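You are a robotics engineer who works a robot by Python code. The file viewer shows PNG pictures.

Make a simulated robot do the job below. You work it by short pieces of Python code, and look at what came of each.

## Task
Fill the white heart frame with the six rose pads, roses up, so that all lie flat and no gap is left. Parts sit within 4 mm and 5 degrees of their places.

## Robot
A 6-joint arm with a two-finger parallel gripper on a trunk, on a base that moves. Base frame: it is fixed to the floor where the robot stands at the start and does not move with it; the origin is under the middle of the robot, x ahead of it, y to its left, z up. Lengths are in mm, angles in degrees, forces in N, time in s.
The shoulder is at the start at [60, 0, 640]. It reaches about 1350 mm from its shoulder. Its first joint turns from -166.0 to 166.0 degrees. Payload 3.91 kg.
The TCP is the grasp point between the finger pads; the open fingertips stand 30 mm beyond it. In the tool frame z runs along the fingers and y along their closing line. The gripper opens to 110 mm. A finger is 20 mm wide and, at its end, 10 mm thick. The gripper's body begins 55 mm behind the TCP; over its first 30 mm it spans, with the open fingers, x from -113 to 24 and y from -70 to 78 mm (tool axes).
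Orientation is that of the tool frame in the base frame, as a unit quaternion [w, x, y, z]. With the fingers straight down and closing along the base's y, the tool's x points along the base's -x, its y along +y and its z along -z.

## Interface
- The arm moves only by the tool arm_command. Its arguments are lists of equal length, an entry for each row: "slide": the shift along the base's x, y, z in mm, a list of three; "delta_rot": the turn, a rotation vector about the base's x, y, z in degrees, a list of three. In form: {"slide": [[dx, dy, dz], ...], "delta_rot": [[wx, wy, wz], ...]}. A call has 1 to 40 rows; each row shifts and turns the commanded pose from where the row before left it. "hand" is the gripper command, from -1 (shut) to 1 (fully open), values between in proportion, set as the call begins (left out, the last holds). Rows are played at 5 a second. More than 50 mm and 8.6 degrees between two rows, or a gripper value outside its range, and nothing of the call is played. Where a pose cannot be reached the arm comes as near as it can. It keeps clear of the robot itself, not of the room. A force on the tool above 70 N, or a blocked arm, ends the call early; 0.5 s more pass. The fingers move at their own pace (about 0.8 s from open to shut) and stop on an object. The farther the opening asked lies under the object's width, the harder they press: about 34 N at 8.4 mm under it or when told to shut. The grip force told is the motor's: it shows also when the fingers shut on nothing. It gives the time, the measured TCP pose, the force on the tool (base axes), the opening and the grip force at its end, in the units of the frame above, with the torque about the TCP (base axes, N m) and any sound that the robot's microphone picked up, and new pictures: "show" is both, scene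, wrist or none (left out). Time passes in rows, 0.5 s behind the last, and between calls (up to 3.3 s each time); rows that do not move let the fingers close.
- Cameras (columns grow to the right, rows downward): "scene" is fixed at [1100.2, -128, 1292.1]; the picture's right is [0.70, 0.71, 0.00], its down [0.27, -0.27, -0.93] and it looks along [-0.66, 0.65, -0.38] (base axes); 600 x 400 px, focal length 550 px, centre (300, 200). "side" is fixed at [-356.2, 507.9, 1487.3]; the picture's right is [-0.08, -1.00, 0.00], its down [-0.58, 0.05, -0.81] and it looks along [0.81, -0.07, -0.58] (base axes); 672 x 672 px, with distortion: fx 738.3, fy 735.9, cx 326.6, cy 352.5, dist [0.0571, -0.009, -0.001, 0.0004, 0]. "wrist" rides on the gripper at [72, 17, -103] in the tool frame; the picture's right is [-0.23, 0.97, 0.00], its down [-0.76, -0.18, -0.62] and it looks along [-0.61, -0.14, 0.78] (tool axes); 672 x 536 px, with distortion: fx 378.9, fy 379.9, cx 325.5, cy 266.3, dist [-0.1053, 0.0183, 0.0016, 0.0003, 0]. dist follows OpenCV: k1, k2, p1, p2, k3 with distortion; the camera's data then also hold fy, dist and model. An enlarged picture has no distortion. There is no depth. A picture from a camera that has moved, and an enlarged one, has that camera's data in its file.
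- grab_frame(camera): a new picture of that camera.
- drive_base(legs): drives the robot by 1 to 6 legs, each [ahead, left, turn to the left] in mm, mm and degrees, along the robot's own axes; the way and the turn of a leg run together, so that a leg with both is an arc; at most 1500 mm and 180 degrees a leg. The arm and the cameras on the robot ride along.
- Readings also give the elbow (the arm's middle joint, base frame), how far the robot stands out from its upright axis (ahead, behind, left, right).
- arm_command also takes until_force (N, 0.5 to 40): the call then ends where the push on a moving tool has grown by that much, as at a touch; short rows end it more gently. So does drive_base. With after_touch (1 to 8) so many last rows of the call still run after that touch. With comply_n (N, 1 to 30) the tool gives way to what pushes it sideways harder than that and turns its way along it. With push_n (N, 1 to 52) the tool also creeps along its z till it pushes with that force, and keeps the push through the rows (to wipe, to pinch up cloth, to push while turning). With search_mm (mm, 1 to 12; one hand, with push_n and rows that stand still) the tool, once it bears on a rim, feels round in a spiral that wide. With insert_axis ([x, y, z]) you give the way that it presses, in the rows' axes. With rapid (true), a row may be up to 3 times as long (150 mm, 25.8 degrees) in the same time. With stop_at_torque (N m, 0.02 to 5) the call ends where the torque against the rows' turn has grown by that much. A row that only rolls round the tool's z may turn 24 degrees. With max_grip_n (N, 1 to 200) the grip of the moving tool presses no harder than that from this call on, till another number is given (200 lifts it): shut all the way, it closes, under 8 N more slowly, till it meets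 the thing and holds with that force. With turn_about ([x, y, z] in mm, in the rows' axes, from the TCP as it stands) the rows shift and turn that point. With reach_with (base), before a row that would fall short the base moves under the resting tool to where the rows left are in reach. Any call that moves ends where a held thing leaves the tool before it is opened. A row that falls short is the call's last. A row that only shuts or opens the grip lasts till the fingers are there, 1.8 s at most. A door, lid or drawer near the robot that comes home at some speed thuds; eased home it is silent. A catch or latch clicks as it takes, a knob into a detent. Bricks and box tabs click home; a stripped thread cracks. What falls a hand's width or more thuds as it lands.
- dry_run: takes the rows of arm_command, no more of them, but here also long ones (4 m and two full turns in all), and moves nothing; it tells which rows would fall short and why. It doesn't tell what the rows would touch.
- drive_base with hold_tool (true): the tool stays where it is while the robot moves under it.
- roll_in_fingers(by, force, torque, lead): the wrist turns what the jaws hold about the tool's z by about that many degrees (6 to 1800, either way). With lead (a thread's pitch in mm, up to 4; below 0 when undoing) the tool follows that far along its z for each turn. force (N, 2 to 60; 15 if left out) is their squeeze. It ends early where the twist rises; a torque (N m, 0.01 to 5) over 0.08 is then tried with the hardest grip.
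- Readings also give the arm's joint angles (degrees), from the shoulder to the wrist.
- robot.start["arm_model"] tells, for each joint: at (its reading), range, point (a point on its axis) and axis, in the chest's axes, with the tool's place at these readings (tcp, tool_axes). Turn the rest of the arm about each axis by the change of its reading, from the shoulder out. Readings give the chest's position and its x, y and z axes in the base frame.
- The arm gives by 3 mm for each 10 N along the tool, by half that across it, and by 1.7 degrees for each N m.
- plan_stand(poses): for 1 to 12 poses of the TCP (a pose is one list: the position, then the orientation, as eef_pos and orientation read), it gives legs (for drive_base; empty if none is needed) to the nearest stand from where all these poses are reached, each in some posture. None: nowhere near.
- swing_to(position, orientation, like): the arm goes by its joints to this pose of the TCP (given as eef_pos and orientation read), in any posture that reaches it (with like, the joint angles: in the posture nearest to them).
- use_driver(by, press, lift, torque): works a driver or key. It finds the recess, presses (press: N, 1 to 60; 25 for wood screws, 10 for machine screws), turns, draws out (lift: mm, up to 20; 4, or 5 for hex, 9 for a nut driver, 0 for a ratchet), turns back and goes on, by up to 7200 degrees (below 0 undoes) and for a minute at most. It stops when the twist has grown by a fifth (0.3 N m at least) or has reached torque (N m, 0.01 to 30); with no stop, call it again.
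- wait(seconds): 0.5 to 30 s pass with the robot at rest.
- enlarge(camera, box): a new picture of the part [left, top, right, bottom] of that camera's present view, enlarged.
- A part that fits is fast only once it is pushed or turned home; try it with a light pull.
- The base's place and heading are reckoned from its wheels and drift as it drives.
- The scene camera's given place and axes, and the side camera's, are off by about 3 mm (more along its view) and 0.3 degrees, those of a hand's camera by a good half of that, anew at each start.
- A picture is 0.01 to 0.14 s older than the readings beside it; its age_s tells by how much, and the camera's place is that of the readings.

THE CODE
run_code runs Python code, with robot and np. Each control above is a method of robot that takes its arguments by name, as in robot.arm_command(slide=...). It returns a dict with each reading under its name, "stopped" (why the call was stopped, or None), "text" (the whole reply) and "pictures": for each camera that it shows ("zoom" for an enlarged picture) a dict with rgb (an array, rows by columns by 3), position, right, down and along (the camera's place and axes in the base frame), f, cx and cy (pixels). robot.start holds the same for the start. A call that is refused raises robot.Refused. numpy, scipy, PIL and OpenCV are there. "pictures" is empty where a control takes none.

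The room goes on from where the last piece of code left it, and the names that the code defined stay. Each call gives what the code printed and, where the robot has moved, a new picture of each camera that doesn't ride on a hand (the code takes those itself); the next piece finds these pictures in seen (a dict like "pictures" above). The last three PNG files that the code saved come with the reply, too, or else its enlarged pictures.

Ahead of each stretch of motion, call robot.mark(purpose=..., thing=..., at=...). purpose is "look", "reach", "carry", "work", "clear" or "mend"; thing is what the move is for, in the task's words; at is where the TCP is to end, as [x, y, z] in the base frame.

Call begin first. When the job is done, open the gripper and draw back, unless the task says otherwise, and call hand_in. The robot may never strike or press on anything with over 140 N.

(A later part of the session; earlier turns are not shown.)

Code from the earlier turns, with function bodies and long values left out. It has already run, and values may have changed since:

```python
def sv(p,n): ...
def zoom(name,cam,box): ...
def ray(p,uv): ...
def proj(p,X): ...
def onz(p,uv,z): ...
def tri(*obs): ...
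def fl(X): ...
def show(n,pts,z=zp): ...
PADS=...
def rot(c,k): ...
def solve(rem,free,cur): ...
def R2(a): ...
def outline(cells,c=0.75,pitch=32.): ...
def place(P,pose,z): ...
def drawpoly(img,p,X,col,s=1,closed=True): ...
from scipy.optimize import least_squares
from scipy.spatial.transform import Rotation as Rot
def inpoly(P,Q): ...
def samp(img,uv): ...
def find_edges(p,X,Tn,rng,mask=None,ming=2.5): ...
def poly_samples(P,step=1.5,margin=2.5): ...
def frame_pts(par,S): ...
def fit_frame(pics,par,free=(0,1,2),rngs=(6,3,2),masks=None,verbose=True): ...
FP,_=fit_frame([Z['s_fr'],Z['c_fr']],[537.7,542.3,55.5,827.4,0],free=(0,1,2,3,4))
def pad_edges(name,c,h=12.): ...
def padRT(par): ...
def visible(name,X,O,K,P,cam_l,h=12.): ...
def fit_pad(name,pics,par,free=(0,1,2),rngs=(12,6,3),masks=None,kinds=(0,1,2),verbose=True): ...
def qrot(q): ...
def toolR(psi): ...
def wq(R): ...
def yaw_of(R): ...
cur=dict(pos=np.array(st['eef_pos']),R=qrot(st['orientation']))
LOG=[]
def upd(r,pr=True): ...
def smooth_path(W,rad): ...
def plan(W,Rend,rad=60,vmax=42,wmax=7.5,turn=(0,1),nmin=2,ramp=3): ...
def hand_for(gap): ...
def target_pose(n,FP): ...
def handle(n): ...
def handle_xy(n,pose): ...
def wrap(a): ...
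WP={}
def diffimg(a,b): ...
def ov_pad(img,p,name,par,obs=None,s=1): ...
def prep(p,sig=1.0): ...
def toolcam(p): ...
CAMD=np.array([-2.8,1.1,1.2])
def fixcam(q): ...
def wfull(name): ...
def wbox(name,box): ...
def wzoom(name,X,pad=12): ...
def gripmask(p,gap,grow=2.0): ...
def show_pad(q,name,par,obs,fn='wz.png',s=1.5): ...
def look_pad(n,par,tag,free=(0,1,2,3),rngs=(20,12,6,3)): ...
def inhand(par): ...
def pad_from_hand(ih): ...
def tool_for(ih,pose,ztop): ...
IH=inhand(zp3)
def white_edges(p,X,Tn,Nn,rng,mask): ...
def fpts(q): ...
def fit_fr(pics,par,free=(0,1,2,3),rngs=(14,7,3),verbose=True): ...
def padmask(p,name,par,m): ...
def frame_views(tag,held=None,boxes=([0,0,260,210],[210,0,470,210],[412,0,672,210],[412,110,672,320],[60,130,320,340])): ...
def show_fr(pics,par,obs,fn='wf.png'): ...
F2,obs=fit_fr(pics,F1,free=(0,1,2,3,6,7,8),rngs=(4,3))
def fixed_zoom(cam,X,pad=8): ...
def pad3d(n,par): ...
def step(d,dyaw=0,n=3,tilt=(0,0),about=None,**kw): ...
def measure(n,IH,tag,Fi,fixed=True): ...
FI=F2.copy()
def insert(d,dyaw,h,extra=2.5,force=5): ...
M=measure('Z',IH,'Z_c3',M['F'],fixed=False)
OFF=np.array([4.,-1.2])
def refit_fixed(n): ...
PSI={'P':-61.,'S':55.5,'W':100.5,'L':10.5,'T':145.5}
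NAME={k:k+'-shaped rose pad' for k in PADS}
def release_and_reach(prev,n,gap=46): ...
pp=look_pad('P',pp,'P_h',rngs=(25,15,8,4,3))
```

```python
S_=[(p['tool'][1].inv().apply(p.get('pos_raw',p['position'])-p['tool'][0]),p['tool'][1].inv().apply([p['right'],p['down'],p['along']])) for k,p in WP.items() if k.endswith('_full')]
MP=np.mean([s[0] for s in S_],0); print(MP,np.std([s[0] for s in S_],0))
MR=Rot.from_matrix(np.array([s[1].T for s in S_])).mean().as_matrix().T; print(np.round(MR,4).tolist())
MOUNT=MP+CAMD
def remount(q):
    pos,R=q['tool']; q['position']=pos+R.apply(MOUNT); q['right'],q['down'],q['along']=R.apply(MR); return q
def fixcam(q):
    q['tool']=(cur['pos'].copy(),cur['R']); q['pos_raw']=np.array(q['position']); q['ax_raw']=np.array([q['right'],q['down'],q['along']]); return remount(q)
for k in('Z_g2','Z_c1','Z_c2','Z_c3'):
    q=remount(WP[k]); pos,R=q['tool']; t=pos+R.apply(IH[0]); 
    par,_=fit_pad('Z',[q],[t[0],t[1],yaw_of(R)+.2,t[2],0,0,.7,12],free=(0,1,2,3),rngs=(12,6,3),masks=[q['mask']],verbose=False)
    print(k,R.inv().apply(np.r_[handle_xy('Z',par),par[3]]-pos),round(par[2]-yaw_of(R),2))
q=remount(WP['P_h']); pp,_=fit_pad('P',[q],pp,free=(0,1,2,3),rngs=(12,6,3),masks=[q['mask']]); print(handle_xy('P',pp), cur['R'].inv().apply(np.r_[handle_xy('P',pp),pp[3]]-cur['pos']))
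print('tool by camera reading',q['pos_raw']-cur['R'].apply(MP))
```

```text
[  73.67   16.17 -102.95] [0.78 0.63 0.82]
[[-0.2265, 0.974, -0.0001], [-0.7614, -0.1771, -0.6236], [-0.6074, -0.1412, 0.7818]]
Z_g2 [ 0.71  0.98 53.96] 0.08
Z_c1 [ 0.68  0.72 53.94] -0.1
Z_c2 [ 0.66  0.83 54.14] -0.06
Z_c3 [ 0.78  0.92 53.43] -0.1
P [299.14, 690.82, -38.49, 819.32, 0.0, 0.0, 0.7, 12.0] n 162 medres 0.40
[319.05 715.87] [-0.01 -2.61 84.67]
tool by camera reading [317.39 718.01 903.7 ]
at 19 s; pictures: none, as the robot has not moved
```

```python
MOUNT=MP+CAMD+[-.5,-.8,0]
def descend_grip(n,par,d=None,hgt=55.2,tilt=(0,0),dyaw=0):
    if d is None: d=np.r_[handle_xy(n,par)-cur['pos'][:2],par[3]+hgt-cur['pos'][2]]
    wz=np.array([.16,.28,.28,.2,.08]); wx=np.array([.55,.35,.1,0,0])
    sl=np.c_[wx*d[0],wx*d[1],wz*d[2]]; dr=np.c_[wx*tilt[0],wx*tilt[1],wx*dyaw]
    upd(robot.arm_command(slide=np.round(sl,3).tolist(),delta_rot=np.round(dr,3).tolist(),until_force=6))
    p2=look_pad(n,par,n+'_g',rngs=(20,12,6,3)); rel=cur['R'].inv().apply(np.r_[handle_xy(n,p2),p2[3]]-cur['pos']); print('handle in tool',rel)
    if cur['r']['stopped'] or abs(rel[0])>3 or abs(rel[1])>3.5 or not 52.8<rel[2]<58: print('NOT GRIPPING'); return None
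    c=np.r_[handle_xy(n,p2)-cur['pos'][:2],0]; c=c if np.linalg.norm(c)>.8 else c*0
    upd(robot.arm_command(slide=[np.round(c,2).tolist()]+[[0,0,0]]*3,delta_rot=[[0,0,0]]*4,hand=-1,max_grip_n=18))
    p3=look_pad(n,p2,n+'_g2',rngs=(16,10,6,3)); print('handle in tool',cur['R'].inv().apply(np.r_[handle_xy(n,p3),p3[3]]-cur['pos']))
    return p3
pg=descend_grip('P',pp,d=[1.4,-2.0,-29.0])
```

```text
t 20.5 pos [320.7, 712.2, 873.4] yaw 24.60 lean [-0.07, 0.34] F [0.2, -0.2, -1.2] tq [-0.03, -0.02, 0.0] gap 46.2 grip 0.0 stopped None
    ['joint angles: [-70.0, 15.2, 0.0, 91.2, 0.1, 72.3, 45.4]', "joints allow a turn about the tool's z of: [120.0, -210.0]"]
P [541.01, 598.88, -38.19, -648.42, 0.0, 0.0, 0.7, 12.0] n 226 medres 0.50
handle in tool [-179.66 -189.02 1520.97]
NOT GRIPPING
at 21 s; pictures: scene, side, wz.png
```

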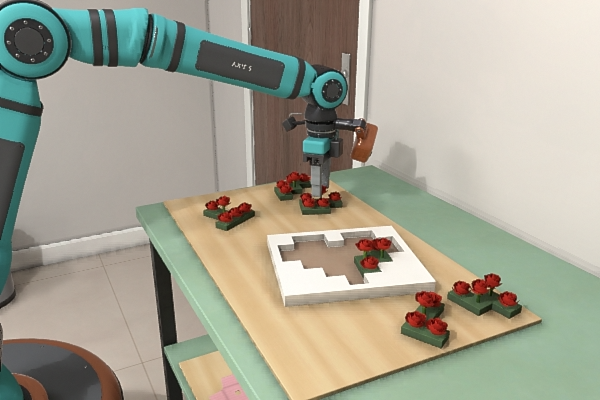

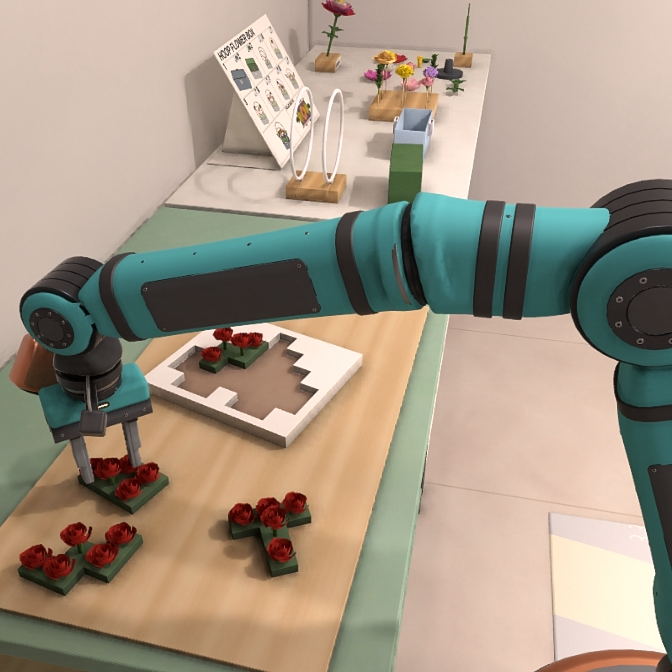

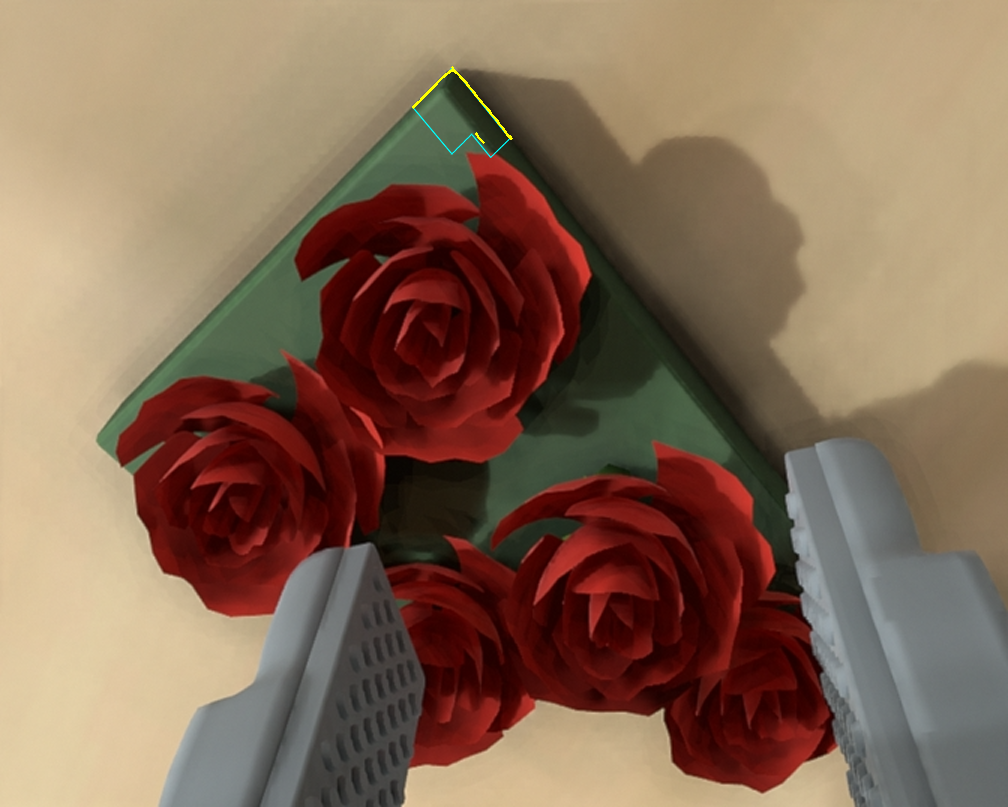

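```python
def fit_pad(name,pics,par,free=(0,1,2),rngs=(12,6,3),masks=None,kinds=(0,1,2),verbose=True,zw=2.):
    par=np.array(par,float); free=list(free); p0=par.copy()
    X0,T0,O0,K,P=pad_edges(name,0.75)
    def pts(q):
        R,t=padRT(q); X=X0+(0.75-q[6])*O0; X[K==1,2]=-q[7]; return X@R.T+t
    for rng in rngs:
        obs=[];R,t=padRT(par)
        for i,p in enumerate(pics):
            vis=visible(name,X0,O0,K,P,(p['position']-t)@R)
            m,n,ok=find_edges(p,pts(par),T0@R.T,rng,None if masks is None else masks[i]); obs.append((p,m,n,ok&vis&np.isin(K,kinds)))
        def res(v):
            q=par.copy(); q[free]=v; X=pts(q)
            e=np.concatenate([((proj(p,X)-m)*n).sum(1)[ok] for p,m,n,ok in obs])
            return np.r_[np.sign(e)*np.sqrt(np.log1p(e*e)),zw*(q[3]-p0[3]),.5*(q[4]-p0[4]),.5*(q[5]-p0[5])]
        r=least_squares(res,par[free]); par[free]=r.x
    if verbose: print(name,np.round(par[:6],2).tolist(),'n',len(r.fun),'medres %.2f'%np.median(np.abs(r.fun)))
    return par,obs
q=WP['P_g']; i0=pp.copy(); i0[3]=819.5
p2,obs=fit_pad('P',[q],i0,free=(0,1,2),rngs=(30,20,12,6),masks=[q['mask']]); p2,obs=fit_pad('P',[q],p2,free=(0,1,2,3),rngs=(5,3),masks=[q['mask']],zw=1); show_pad(q,'P',p2,obs[0])
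print(handle_xy('P',p2),cur['R'].inv().apply(np.r_[handle_xy('P',p2),p2[3]]-cur['pos']),'tool by camera',q['pos_raw']-cur['R'].apply(MP))
for l in LOG: print(l['time_s'],l['eef_pos'],l['chest position'],l['chest axes'][2],l['robot x, y, heading'])
```

```text
P [299.21, 689.28, -38.43, 819.5, 0.0, 0.0] n 143 medres 0.43
P [299.23, 689.28, -38.45, 819.16, 0.0, 0.0] n 149 medres 0.33
[319.13 714.34] [ 0.6   2.28 54.25] tool by camera [320.49 713.16 873.65]
3.7 [708.3, 369.7, 916.2] [67.2, 12.0, 642.8] [0.0094, 0.0149, 0.9998] [1.0, -1.8, 0.1]
5.2 [684.7, 319.7, 898.6] [67.1, 11.8, 642.8] [0.0093, 0.0147, 0.9998] [1.0, -1.8, 0.1]
7.2 [683.2, 318.5, 872.0] [67.0, 11.8, 642.8] [0.0092, 0.0147, 0.9998] [1.0, -1.8, 0.1]
8.6 [683.7, 318.2, 873.5] [67.1, 11.8, 642.8] [0.0093, 0.0147, 0.9998] [1.0, -1.8, 0.1]
12.0 [581.7, 574.8, 905.9] [66.2, 10.2, 642.4] [0.0091, 0.0161, 0.9998] [1.0, -1.8, 0.1]
12.9 [581.8, 571.2, 896.4] [66.2, 10.2, 642.4] [0.009, 0.016, 0.9998] [1.0, -1.8, 0.1]
14.4 [583.5, 572.1, 880.7] [66.1, 10.2, 642.5] [0.0089, 0.016, 0.9998] [1.0, -1.8, 0.1]
16.0 [583.3, 571.2, 899.6] [66.2, 10.2, 642.4] [0.009, 0.016, 0.9998] [1.0, -1.8, 0.1]
18.9 [317.9, 717.7, 904.0] [66.3, 10.1, 643.0] [0.0081, 0.0164, 0.9998] [1.0, -1.8, 0.1]
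20.5 [320.7, 712.2, 873.4] [66.3, 10.1, 643.0] [0.0081, 0.0165, 0.9998] [1.0, -1.8, 0.1]
at 21 s; pictures: wz.png
```

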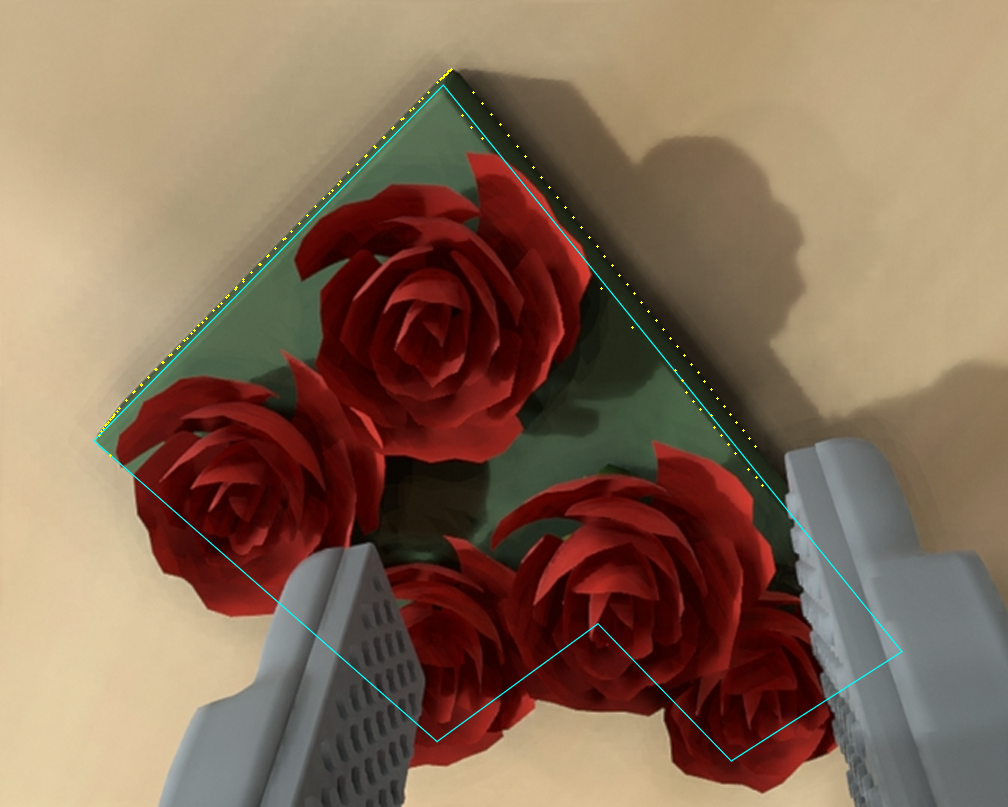

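```python
upd(robot.arm_command(slide=[[-1.3,2.0,.4],[0,0,0],[0,0,0],[0,0,0]],delta_rot=[[-.3,0,0]]+[[0,0,0]]*3,hand=-1,max_grip_n=18))
p3=look_pad('P',p2,'P_g2',free=(0,1,2),rngs=(25,16,8,4)); print('handle in tool',cur['R'].inv().apply(np.r_[handle_xy('P',p3),p3[3]]-cur['pos']))
```

```text
t 21.6 pos [320.1, 715.6, 875.1] yaw 24.60 lean [0.19, -0.31] F [-0.6, 0.3, -0.4] tq [0.0, 0.0, 0.0] gap 25.3 grip 13.0 stopped None
    ['mean force: [0.14, -0.48, 0.28]', 'joint angles: [-70.3, 15.6, 0.0, 90.7, -0.3, 73.0, 45.7]', "joints allow a turn about the tool's z of: [120.0, -210.0]"]
P [299.96, 689.83, -38.54, 819.16, 0.0, 0.0] n 151 medres 0.39
handle in tool [ 0.53 -0.24 55.94]
at 22 s; pictures: scene, side, wz.png
```

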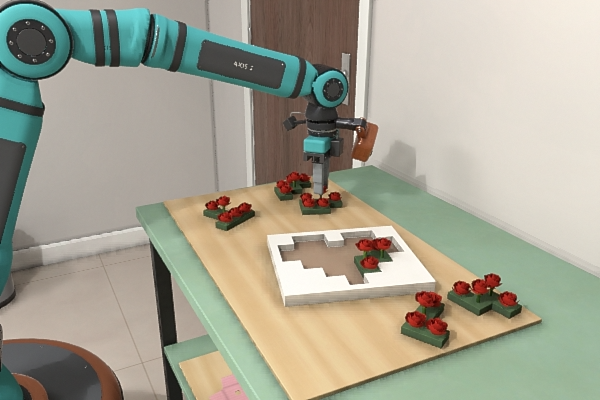

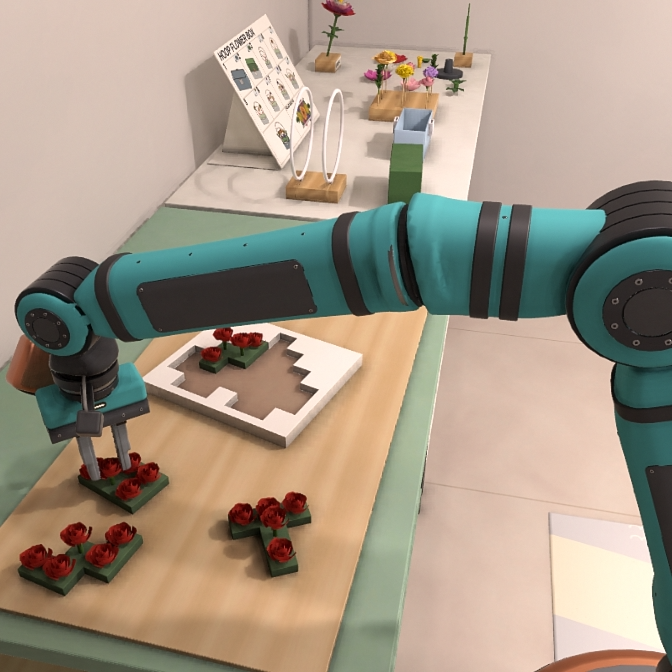

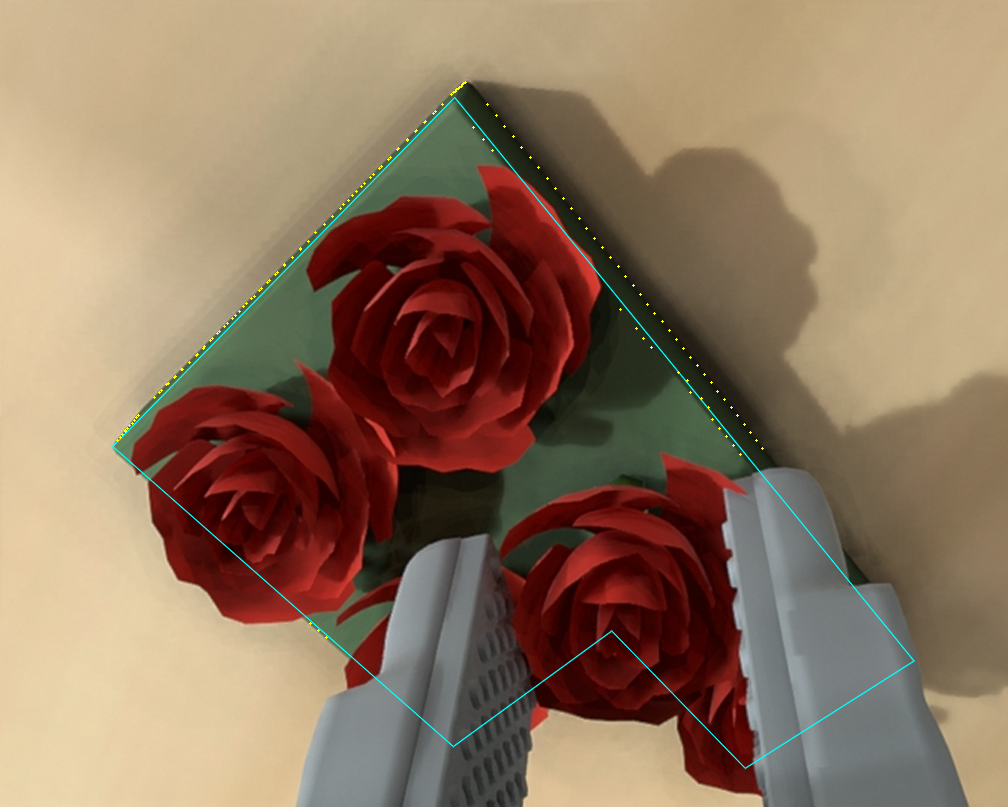

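```python
def tool_est():
    """mean of the eef reading and the wrist camera's reading"""
    q=WP['full']; return .5*(cur['pos']+q['pos_raw']-cur['R'].apply(MP))
def travel(end,psi_end,top,r0,tail=(5,4,2.5,1.2,.3),vmax=40,r1=(70,10),turn=(.1,.95),start=None):
    """up, over and down to end; the last rows sink slowly so that the arm settles"""
    dz=sum(tail); e=np.array(end,float); pre=e+[0,0,dz]
    dpsi=psi_end-cur['psi']
    lean=np.degrees(cur['R'].as_matrix()[:2,2])
    Rend=Rot.from_euler('z',dpsi,degrees=True)*cur['R']
    W=[np.r_[cur['pos'][:2],top],np.r_[e[:2],top],pre] if top-pre[2]>1 else [np.r_[cur['pos'][:2],top],pre]
    rows=plan(W,Rend,rad=[r0,r1],turn=turn,vmax=vmax,wmax=8.2)
    for t in tail: rows['slide'].append([0,0,-t]); rows['delta_rot'].append([0,0,0])
    return rows
_upd=upd
def upd(r,pr=True):
    _upd(r,pr); cur['psi']=yaw_of(cur['R'])
cur['psi']=yaw_of(cur['R'])
def level_inhand(par,z=None):
    """pad pose in the tool, taking both as level"""
    R=toolR(cur['psi']); t,Rr=inhand(par)
    if z is not None: t=np.r_[t[:2],z]
    return t,R.inv()*Rot.from_euler('z',par[2],degrees=True)
FE=np.array([541.0,541.3,55.55,827.8,0,0,.51,.56,.12])   # frame in the arm's readings
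def carry(n,IH,over=48):
    tp=target_pose(n,FE); end,Rend=tool_for(IH,tp,FE[3]-.3); hov=end+[0,0,12.4+over]
    robot.mark(purpose='carry',thing=NAME[n],at=end.tolist())
    rows=travel(hov,cur['psi']+wrap(yaw_of(Rend)-cur['psi']),top=hov[2]+22,r0=(32,60),r1=(60,9),turn=(.14,.97))
    print(len(rows['slide']),hov,yaw_of(Rend))
    upd(robot.arm_command(**rows))
IH=level_inhand(p3,55.5)
carry('P',IH)
M=measure('P',IH,'P_c1',FE)
```

```text
21 [581.04 513.8  943.4 ] -61.31283682466559
t 26.4 pos [582.1, 513.3, 942.7] yaw -61.08 lean [-0.04, -0.51] F [-0.4, -0.6, 0.1] tq [-0.04, -0.01, -0.05] gap 25.2 grip 17.1 stopped None
    ['joint angles: [-44.2, 11.7, 0.0, 88.8, 0.0, 78.9, 105.2]', "joints allow a turn about the tool's z of: [60.0, -270.0]"]
P [555.24, 531.19, -124.42, 886.84, -0.51, 0.04] n 145 medres 0.46
frame [542.35, 541.93, 55.61, 828.67, 0.0, 0.0, 0.51, 0.56, 0.12] n 365 medres 0.24
wrist: move handle by [0.31 1.71 0.02] pad bottom over rim 46.2
P [550.76, 532.14, -124.48, 886.2, -0.51, 0.04] n 270 medres 0.84
P [550.75, 532.05, -124.46, 886.62, 0.15, -0.18] n 271 medres 0.88
fixed: move handle by [-0.08  1.36 -0.19] pad bottom over rim 46.5 tilt [ 0.15 -0.18]
at 26 s; pictures: scene, side, wz.png, fa.png, fb.png
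```

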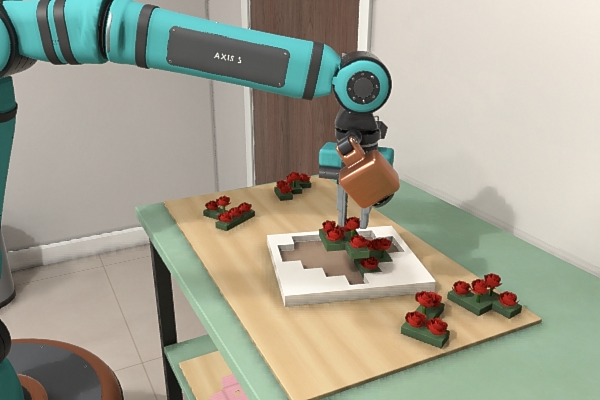

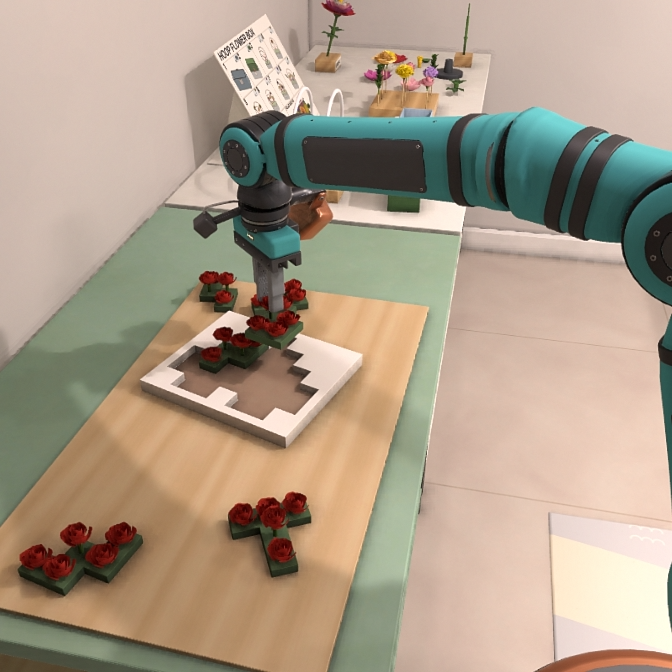

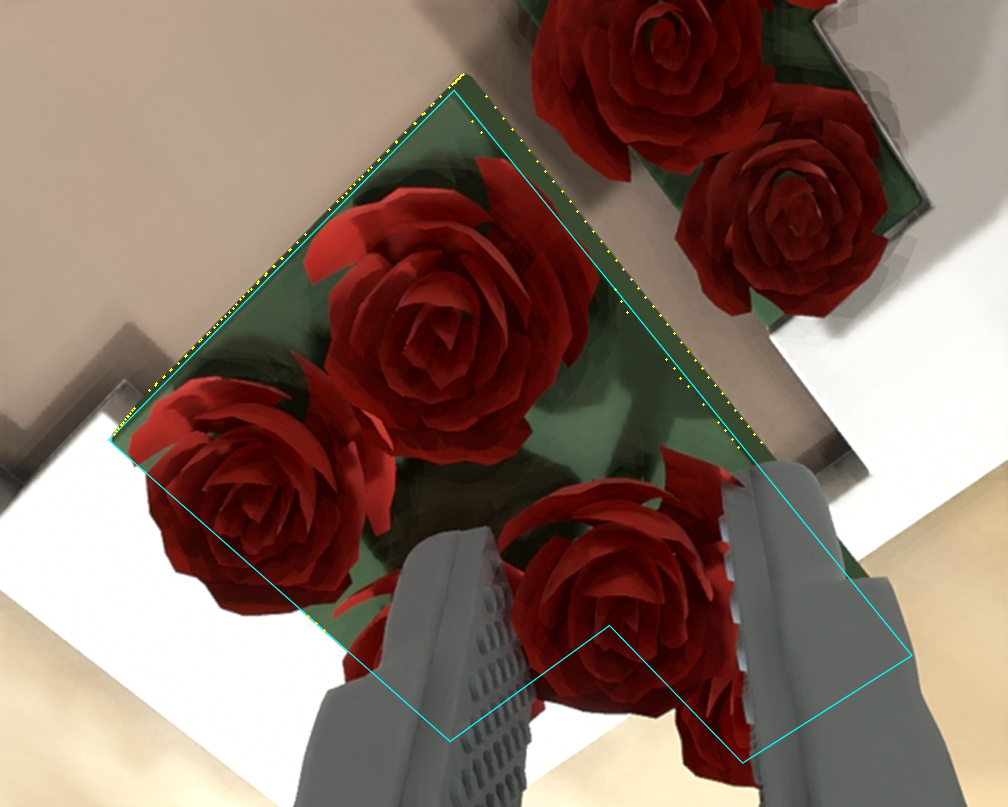

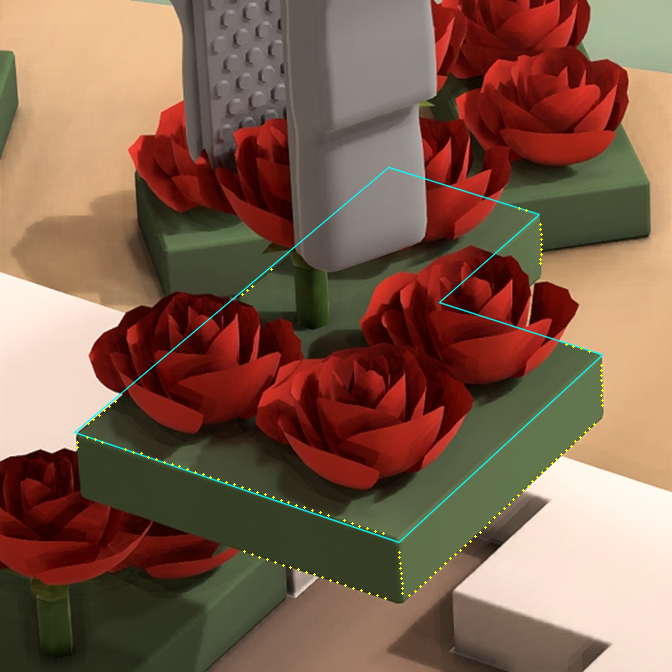

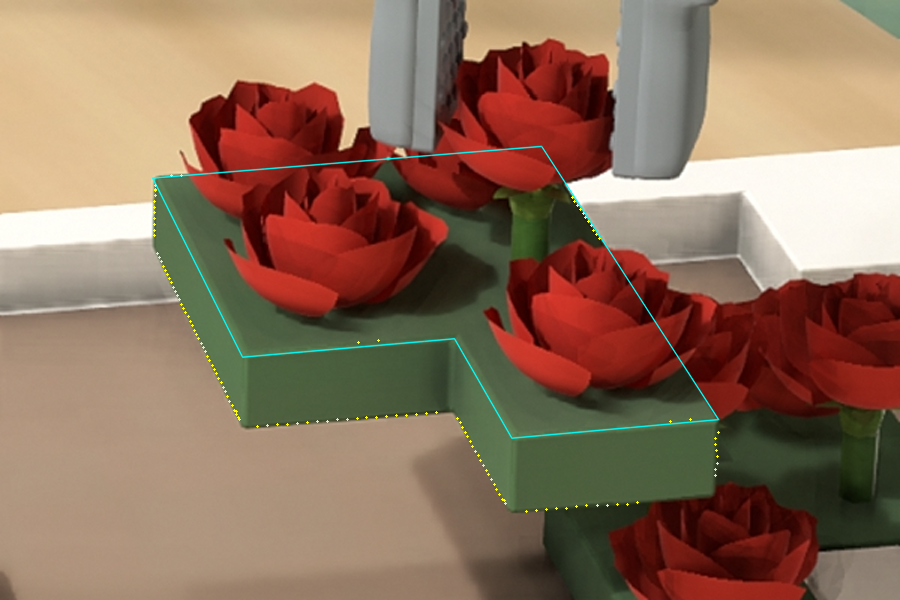

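```python
def lower(d,dyaw,dz,tilt=(0,0),force=5):
    wz=np.array([.08,.11,.11,.11,.11,.11,.11,.11,.09,.06]); wx=np.r_[.6,.4,np.zeros(8)]
    sl=np.c_[wx*d[0],wx*d[1],-wz*dz]; dr=np.c_[wx*tilt[0],wx*tilt[1],wx*dyaw]
    upd(robot.arm_command(slide=np.round(sl,3).tolist(),delta_rot=np.round(dr,3).tolist(),until_force=force))
IH=inhand(M['pw'])
lower([0.1,1.4],-.05,43.3)
M=measure('P',IH,'P_c2',M['F'])
```

```text
t 28.9 pos [579.7, 515.2, 900.4] yaw -61.08 lean [-0.04, -0.51] F [0.3, -0.5, 0.2] tq [0.05, -0.01, 0.01] gap 25.2 grip 16.6 stopped None
    ['joint angles: [-44.4, 12.5, 0.0, 92.2, 0.0, 74.8, 105.5]', "joints allow a turn about the tool's z of: [60.0, -270.0]"]
P [552.89, 533.43, -124.22, 844.9, -0.51, 0.04] n 110 medres 0.50
frame [540.72, 541.07, 55.63, 828.04, 0.0, 0.0, 0.51, 0.56, 0.12] n 330 medres 0.28
wrist: move handle by [ 0.99 -1.47 -0.15] pad bottom over rim 4.9
P [550.0, 534.94, -124.62, 844.47, -0.51, 0.04] n 291 medres 0.49
P [549.93, 534.95, -124.58, 844.57, -0.37, 0.08] n 293 medres 0.46
fixed: move handle by [ 0.72 -1.37 -0.05] pad bottom over rim 4.8 tilt [-0.37  0.08]
at 29 s; pictures: scene, side, wz.png, fa.png, fb.png
```

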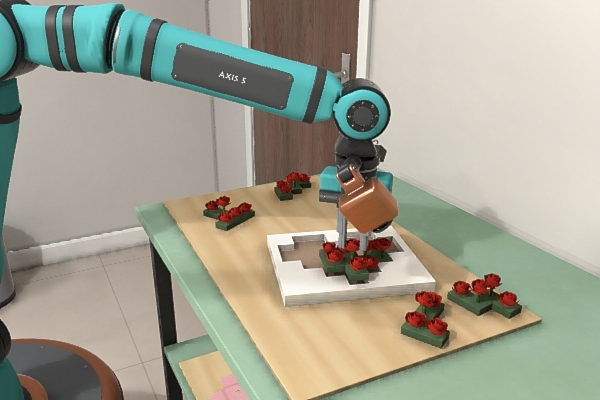

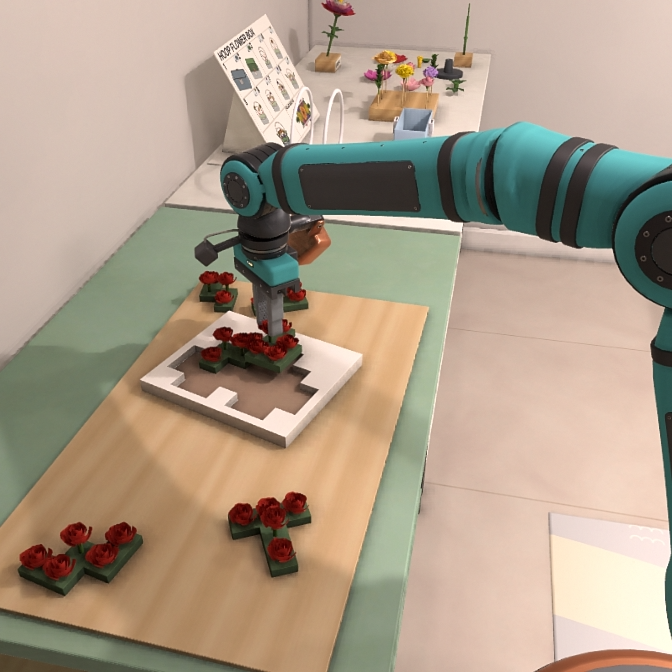

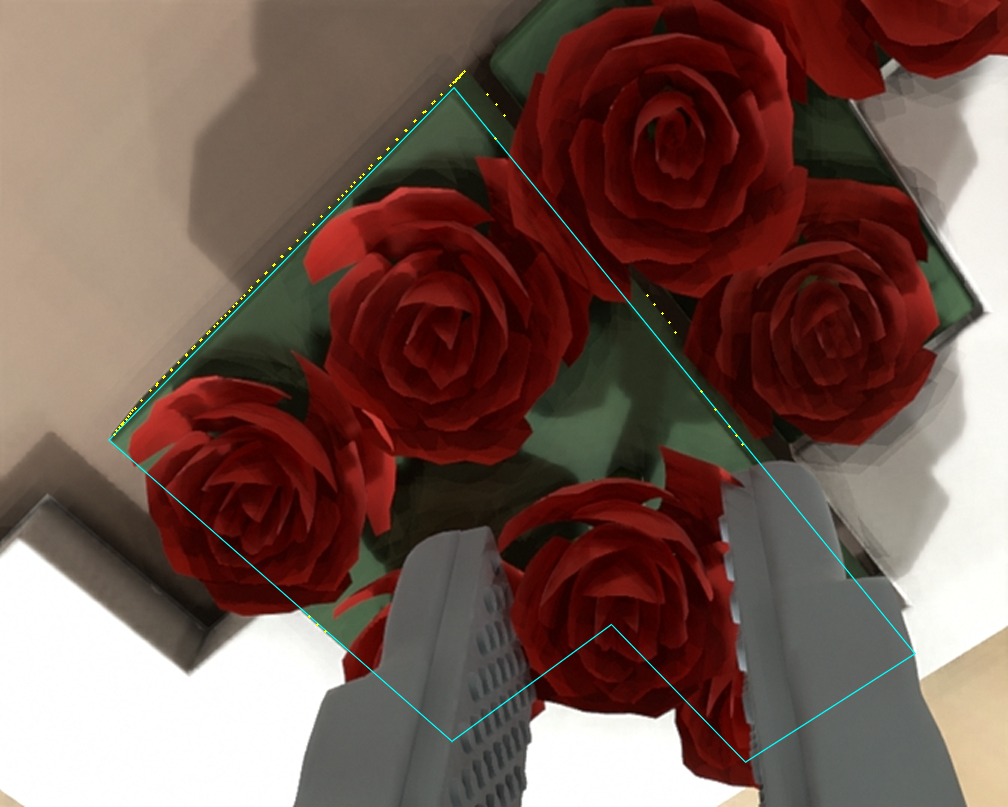

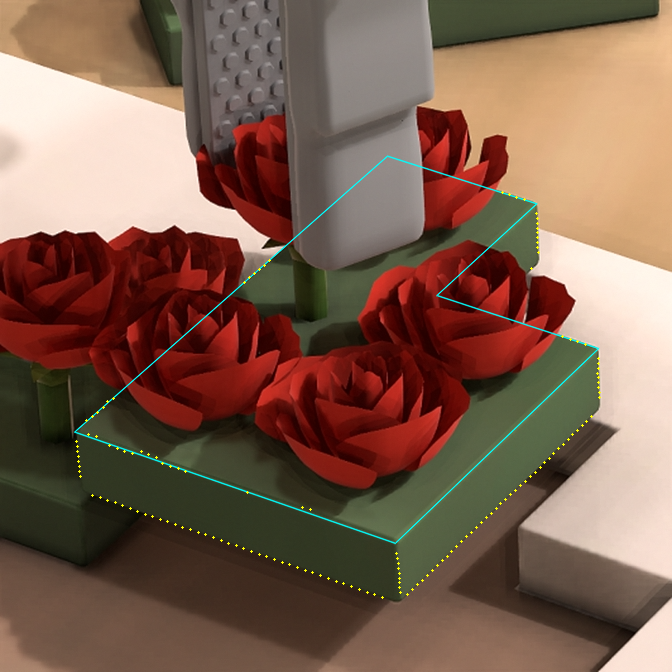

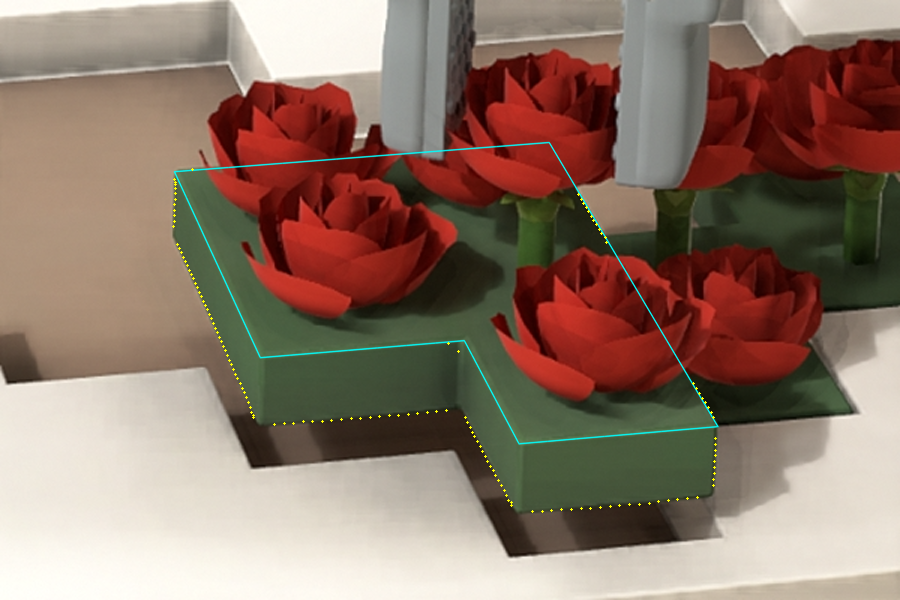

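```python
def insert(d,dyaw,h,extra=2.,force=5,tilt=(0,0)):
    tot=h+12.4+extra; a=max(0.3,min(1.2,(h-1.5)/3))
    sl=[[d[0]*.7,d[1]*.7,-a*.6],[d[0]*.3,d[1]*.3,-a],[0,0,-a*1.4]]; rest=tot-3*a; k=int(np.ceil(rest/4.))
    sl+=[[0,0,-rest/k]]*k; dr=[[tilt[0],tilt[1],dyaw]]+[[0,0,0]]*(len(sl)-1)
    z0=cur['pos'][2]
    upd(robot.arm_command(slide=np.round(sl,3).tolist(),delta_rot=np.round(dr,3).tolist(),until_force=force))
    print('went down %.1f of the %.1f to the floor'%(z0-cur['pos'][2],h+12.4))
insert([0.75,-1.25],-.05,4.85)
M=measure('P',IH,'P_c3',M['F'],fixed=False); sv(WP['full'],'w.png')
```

```text
t 30.5 pos [581.0, 514.0, 894.8] yaw -61.08 lean [0.06, -0.57] F [2.9, 0.6, 0.4] tq [0.03, -0.07, 0.01] gap 24.6 grip 16.1 stopped stopped in row 6: the force on the tool changed by as much as was asked; the commanded pose now lies on the row's line, as far along as the tool got
    ['joint angles: [-44.3, 12.5, 0.0, 92.9, 0.0, 74.0, 105.4]', "joints allow a turn about the tool's z of: [60.0, -270.0]", "stopped in row 6: the force on the tool changed by as much as was asked; the commanded pose now lies on the row's line, as far along as the tool got"]
went down 5.6 of the 17.2 to the floor
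P [556.56, 532.07, -124.91, 838.96, -0.57, -0.06] n 69 medres 0.71
frame [541.25, 541.39, 55.65, 828.56, 0.0, 0.0, 0.51, 0.56, 0.12] n 309 medres 0.22
wrist: move handle by [-1.92  0.55  0.56] pad bottom over rim -1.6
at 30 s; pictures: scene, side, wz.png, w.png
```

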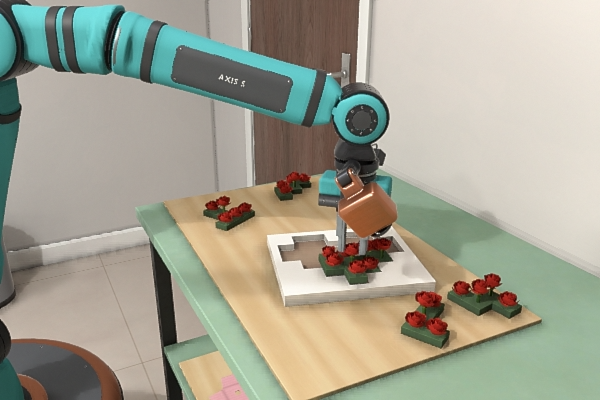

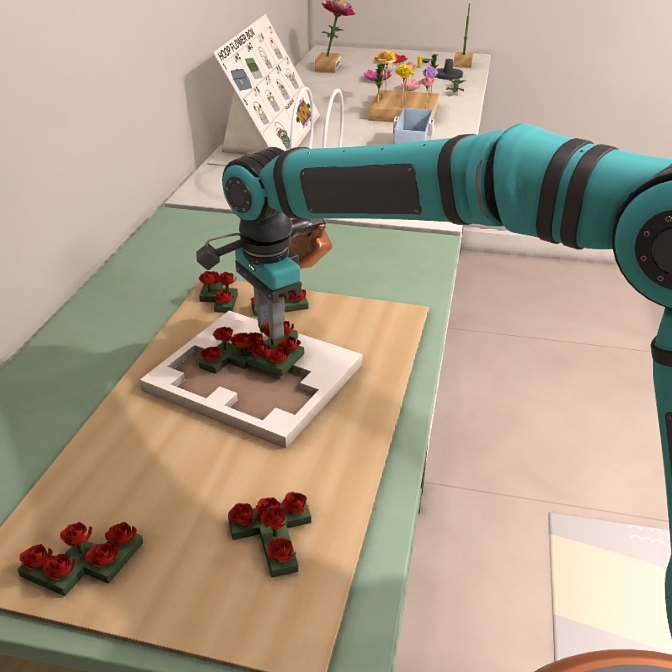

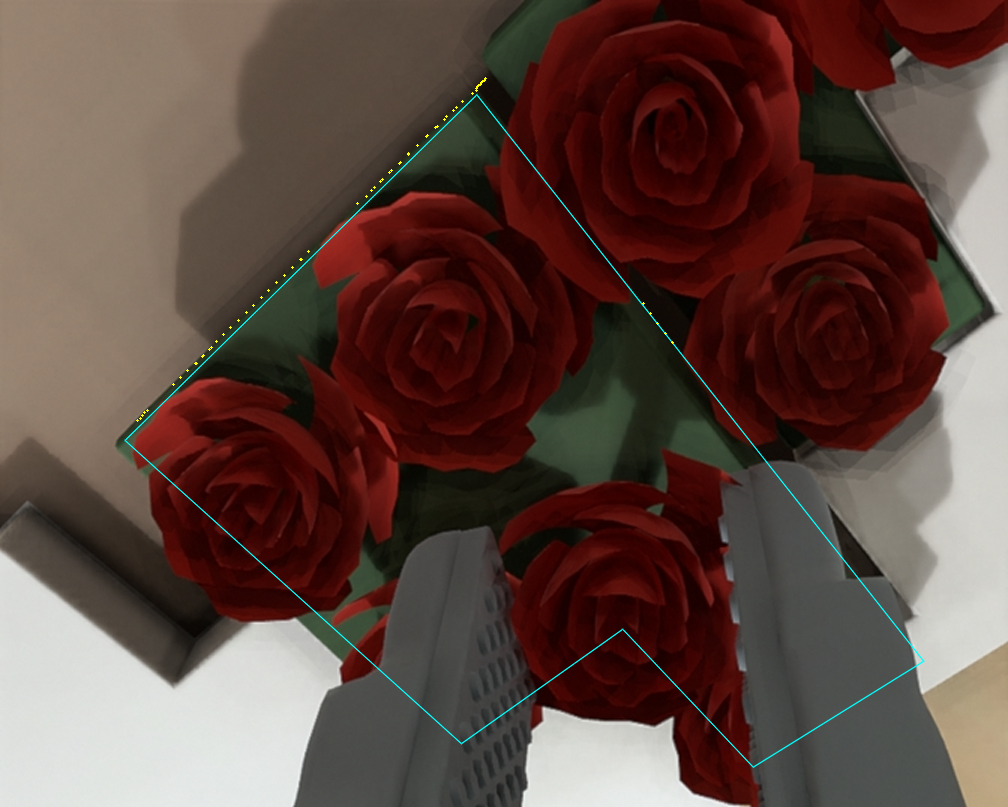

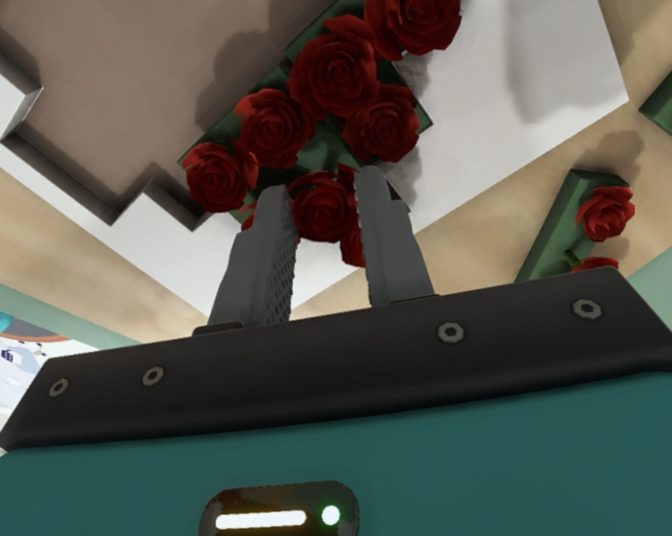

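```python
def fixed_fit(n,init,rngs=(10,6,4,3),off=None):
    fa,fb=fixed_zoom('side',pad3d(n,init)),fixed_zoom('scene',pad3d(n,init)); ms=[]
    for p in(fa,fb):
        p['tool']=(cur['pos']-np.r_[OFF,0],cur['R']); ms.append(gripmask(p,cur['r']['finger_gap'],1.5))
    pt,obs=fit_pad(n,[fa,fb],init,free=(0,1,2,3,4,5),rngs=rngs,masks=ms,zw=.5)
    show_pad(fa,n,pt,obs[0],'fa.png',1.5); show_pad(fb,n,pt,obs[1],'fb.png',2)
    R,t=padRT(pt); P=outline(PADS[n]['cells'],.7); B=np.c_[P,np.full(len(P),-12)]@R.T+t
    tp=target_pose(n,FP); B0=place(P,tp,FP[3]); D=B-B0; D[:,:2]=D[:,:2]@R2(FP[2])
    for b0,d in zip(B0,D): print(' corner at cell-edge',np.round((b0[:2]-FP[:2])@R2(FP[2])),'du,dv,dz',d)
    return pt,fa,fb
i0=np.array([551,533.5,-124.6,839,0,0,.7,12])
pt,fa,fb=fixed_fit('P',i0)
sv(fb,'fb_raw.png')
```

```text
P [552.19, 531.76, -125.31, 836.86, -2.93, -1.09] n 286 medres 0.43
 corner at cell-edge [15. -1.] du,dv,dz [-0.9  -2.97 -3.97]
 corner at cell-edge [-47.  -1.] du,dv,dz [-0.87 -2.23 -2.04]
 corner at cell-edge [-47. -63.] du,dv,dz [-1.53 -2.16  0.78]
 corner at cell-edge [-15. -63.] du,dv,dz [-1.54 -2.54 -0.21]
 corner at cell-edge [-15. -95.] du,dv,dz [-1.88 -2.51  1.23]
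 corner at cell-edge [ 15. -95.] du,dv,dz [-1.89 -2.87  0.29]
at 30 s; pictures: fa.png, fb.png, fb_raw.png
```

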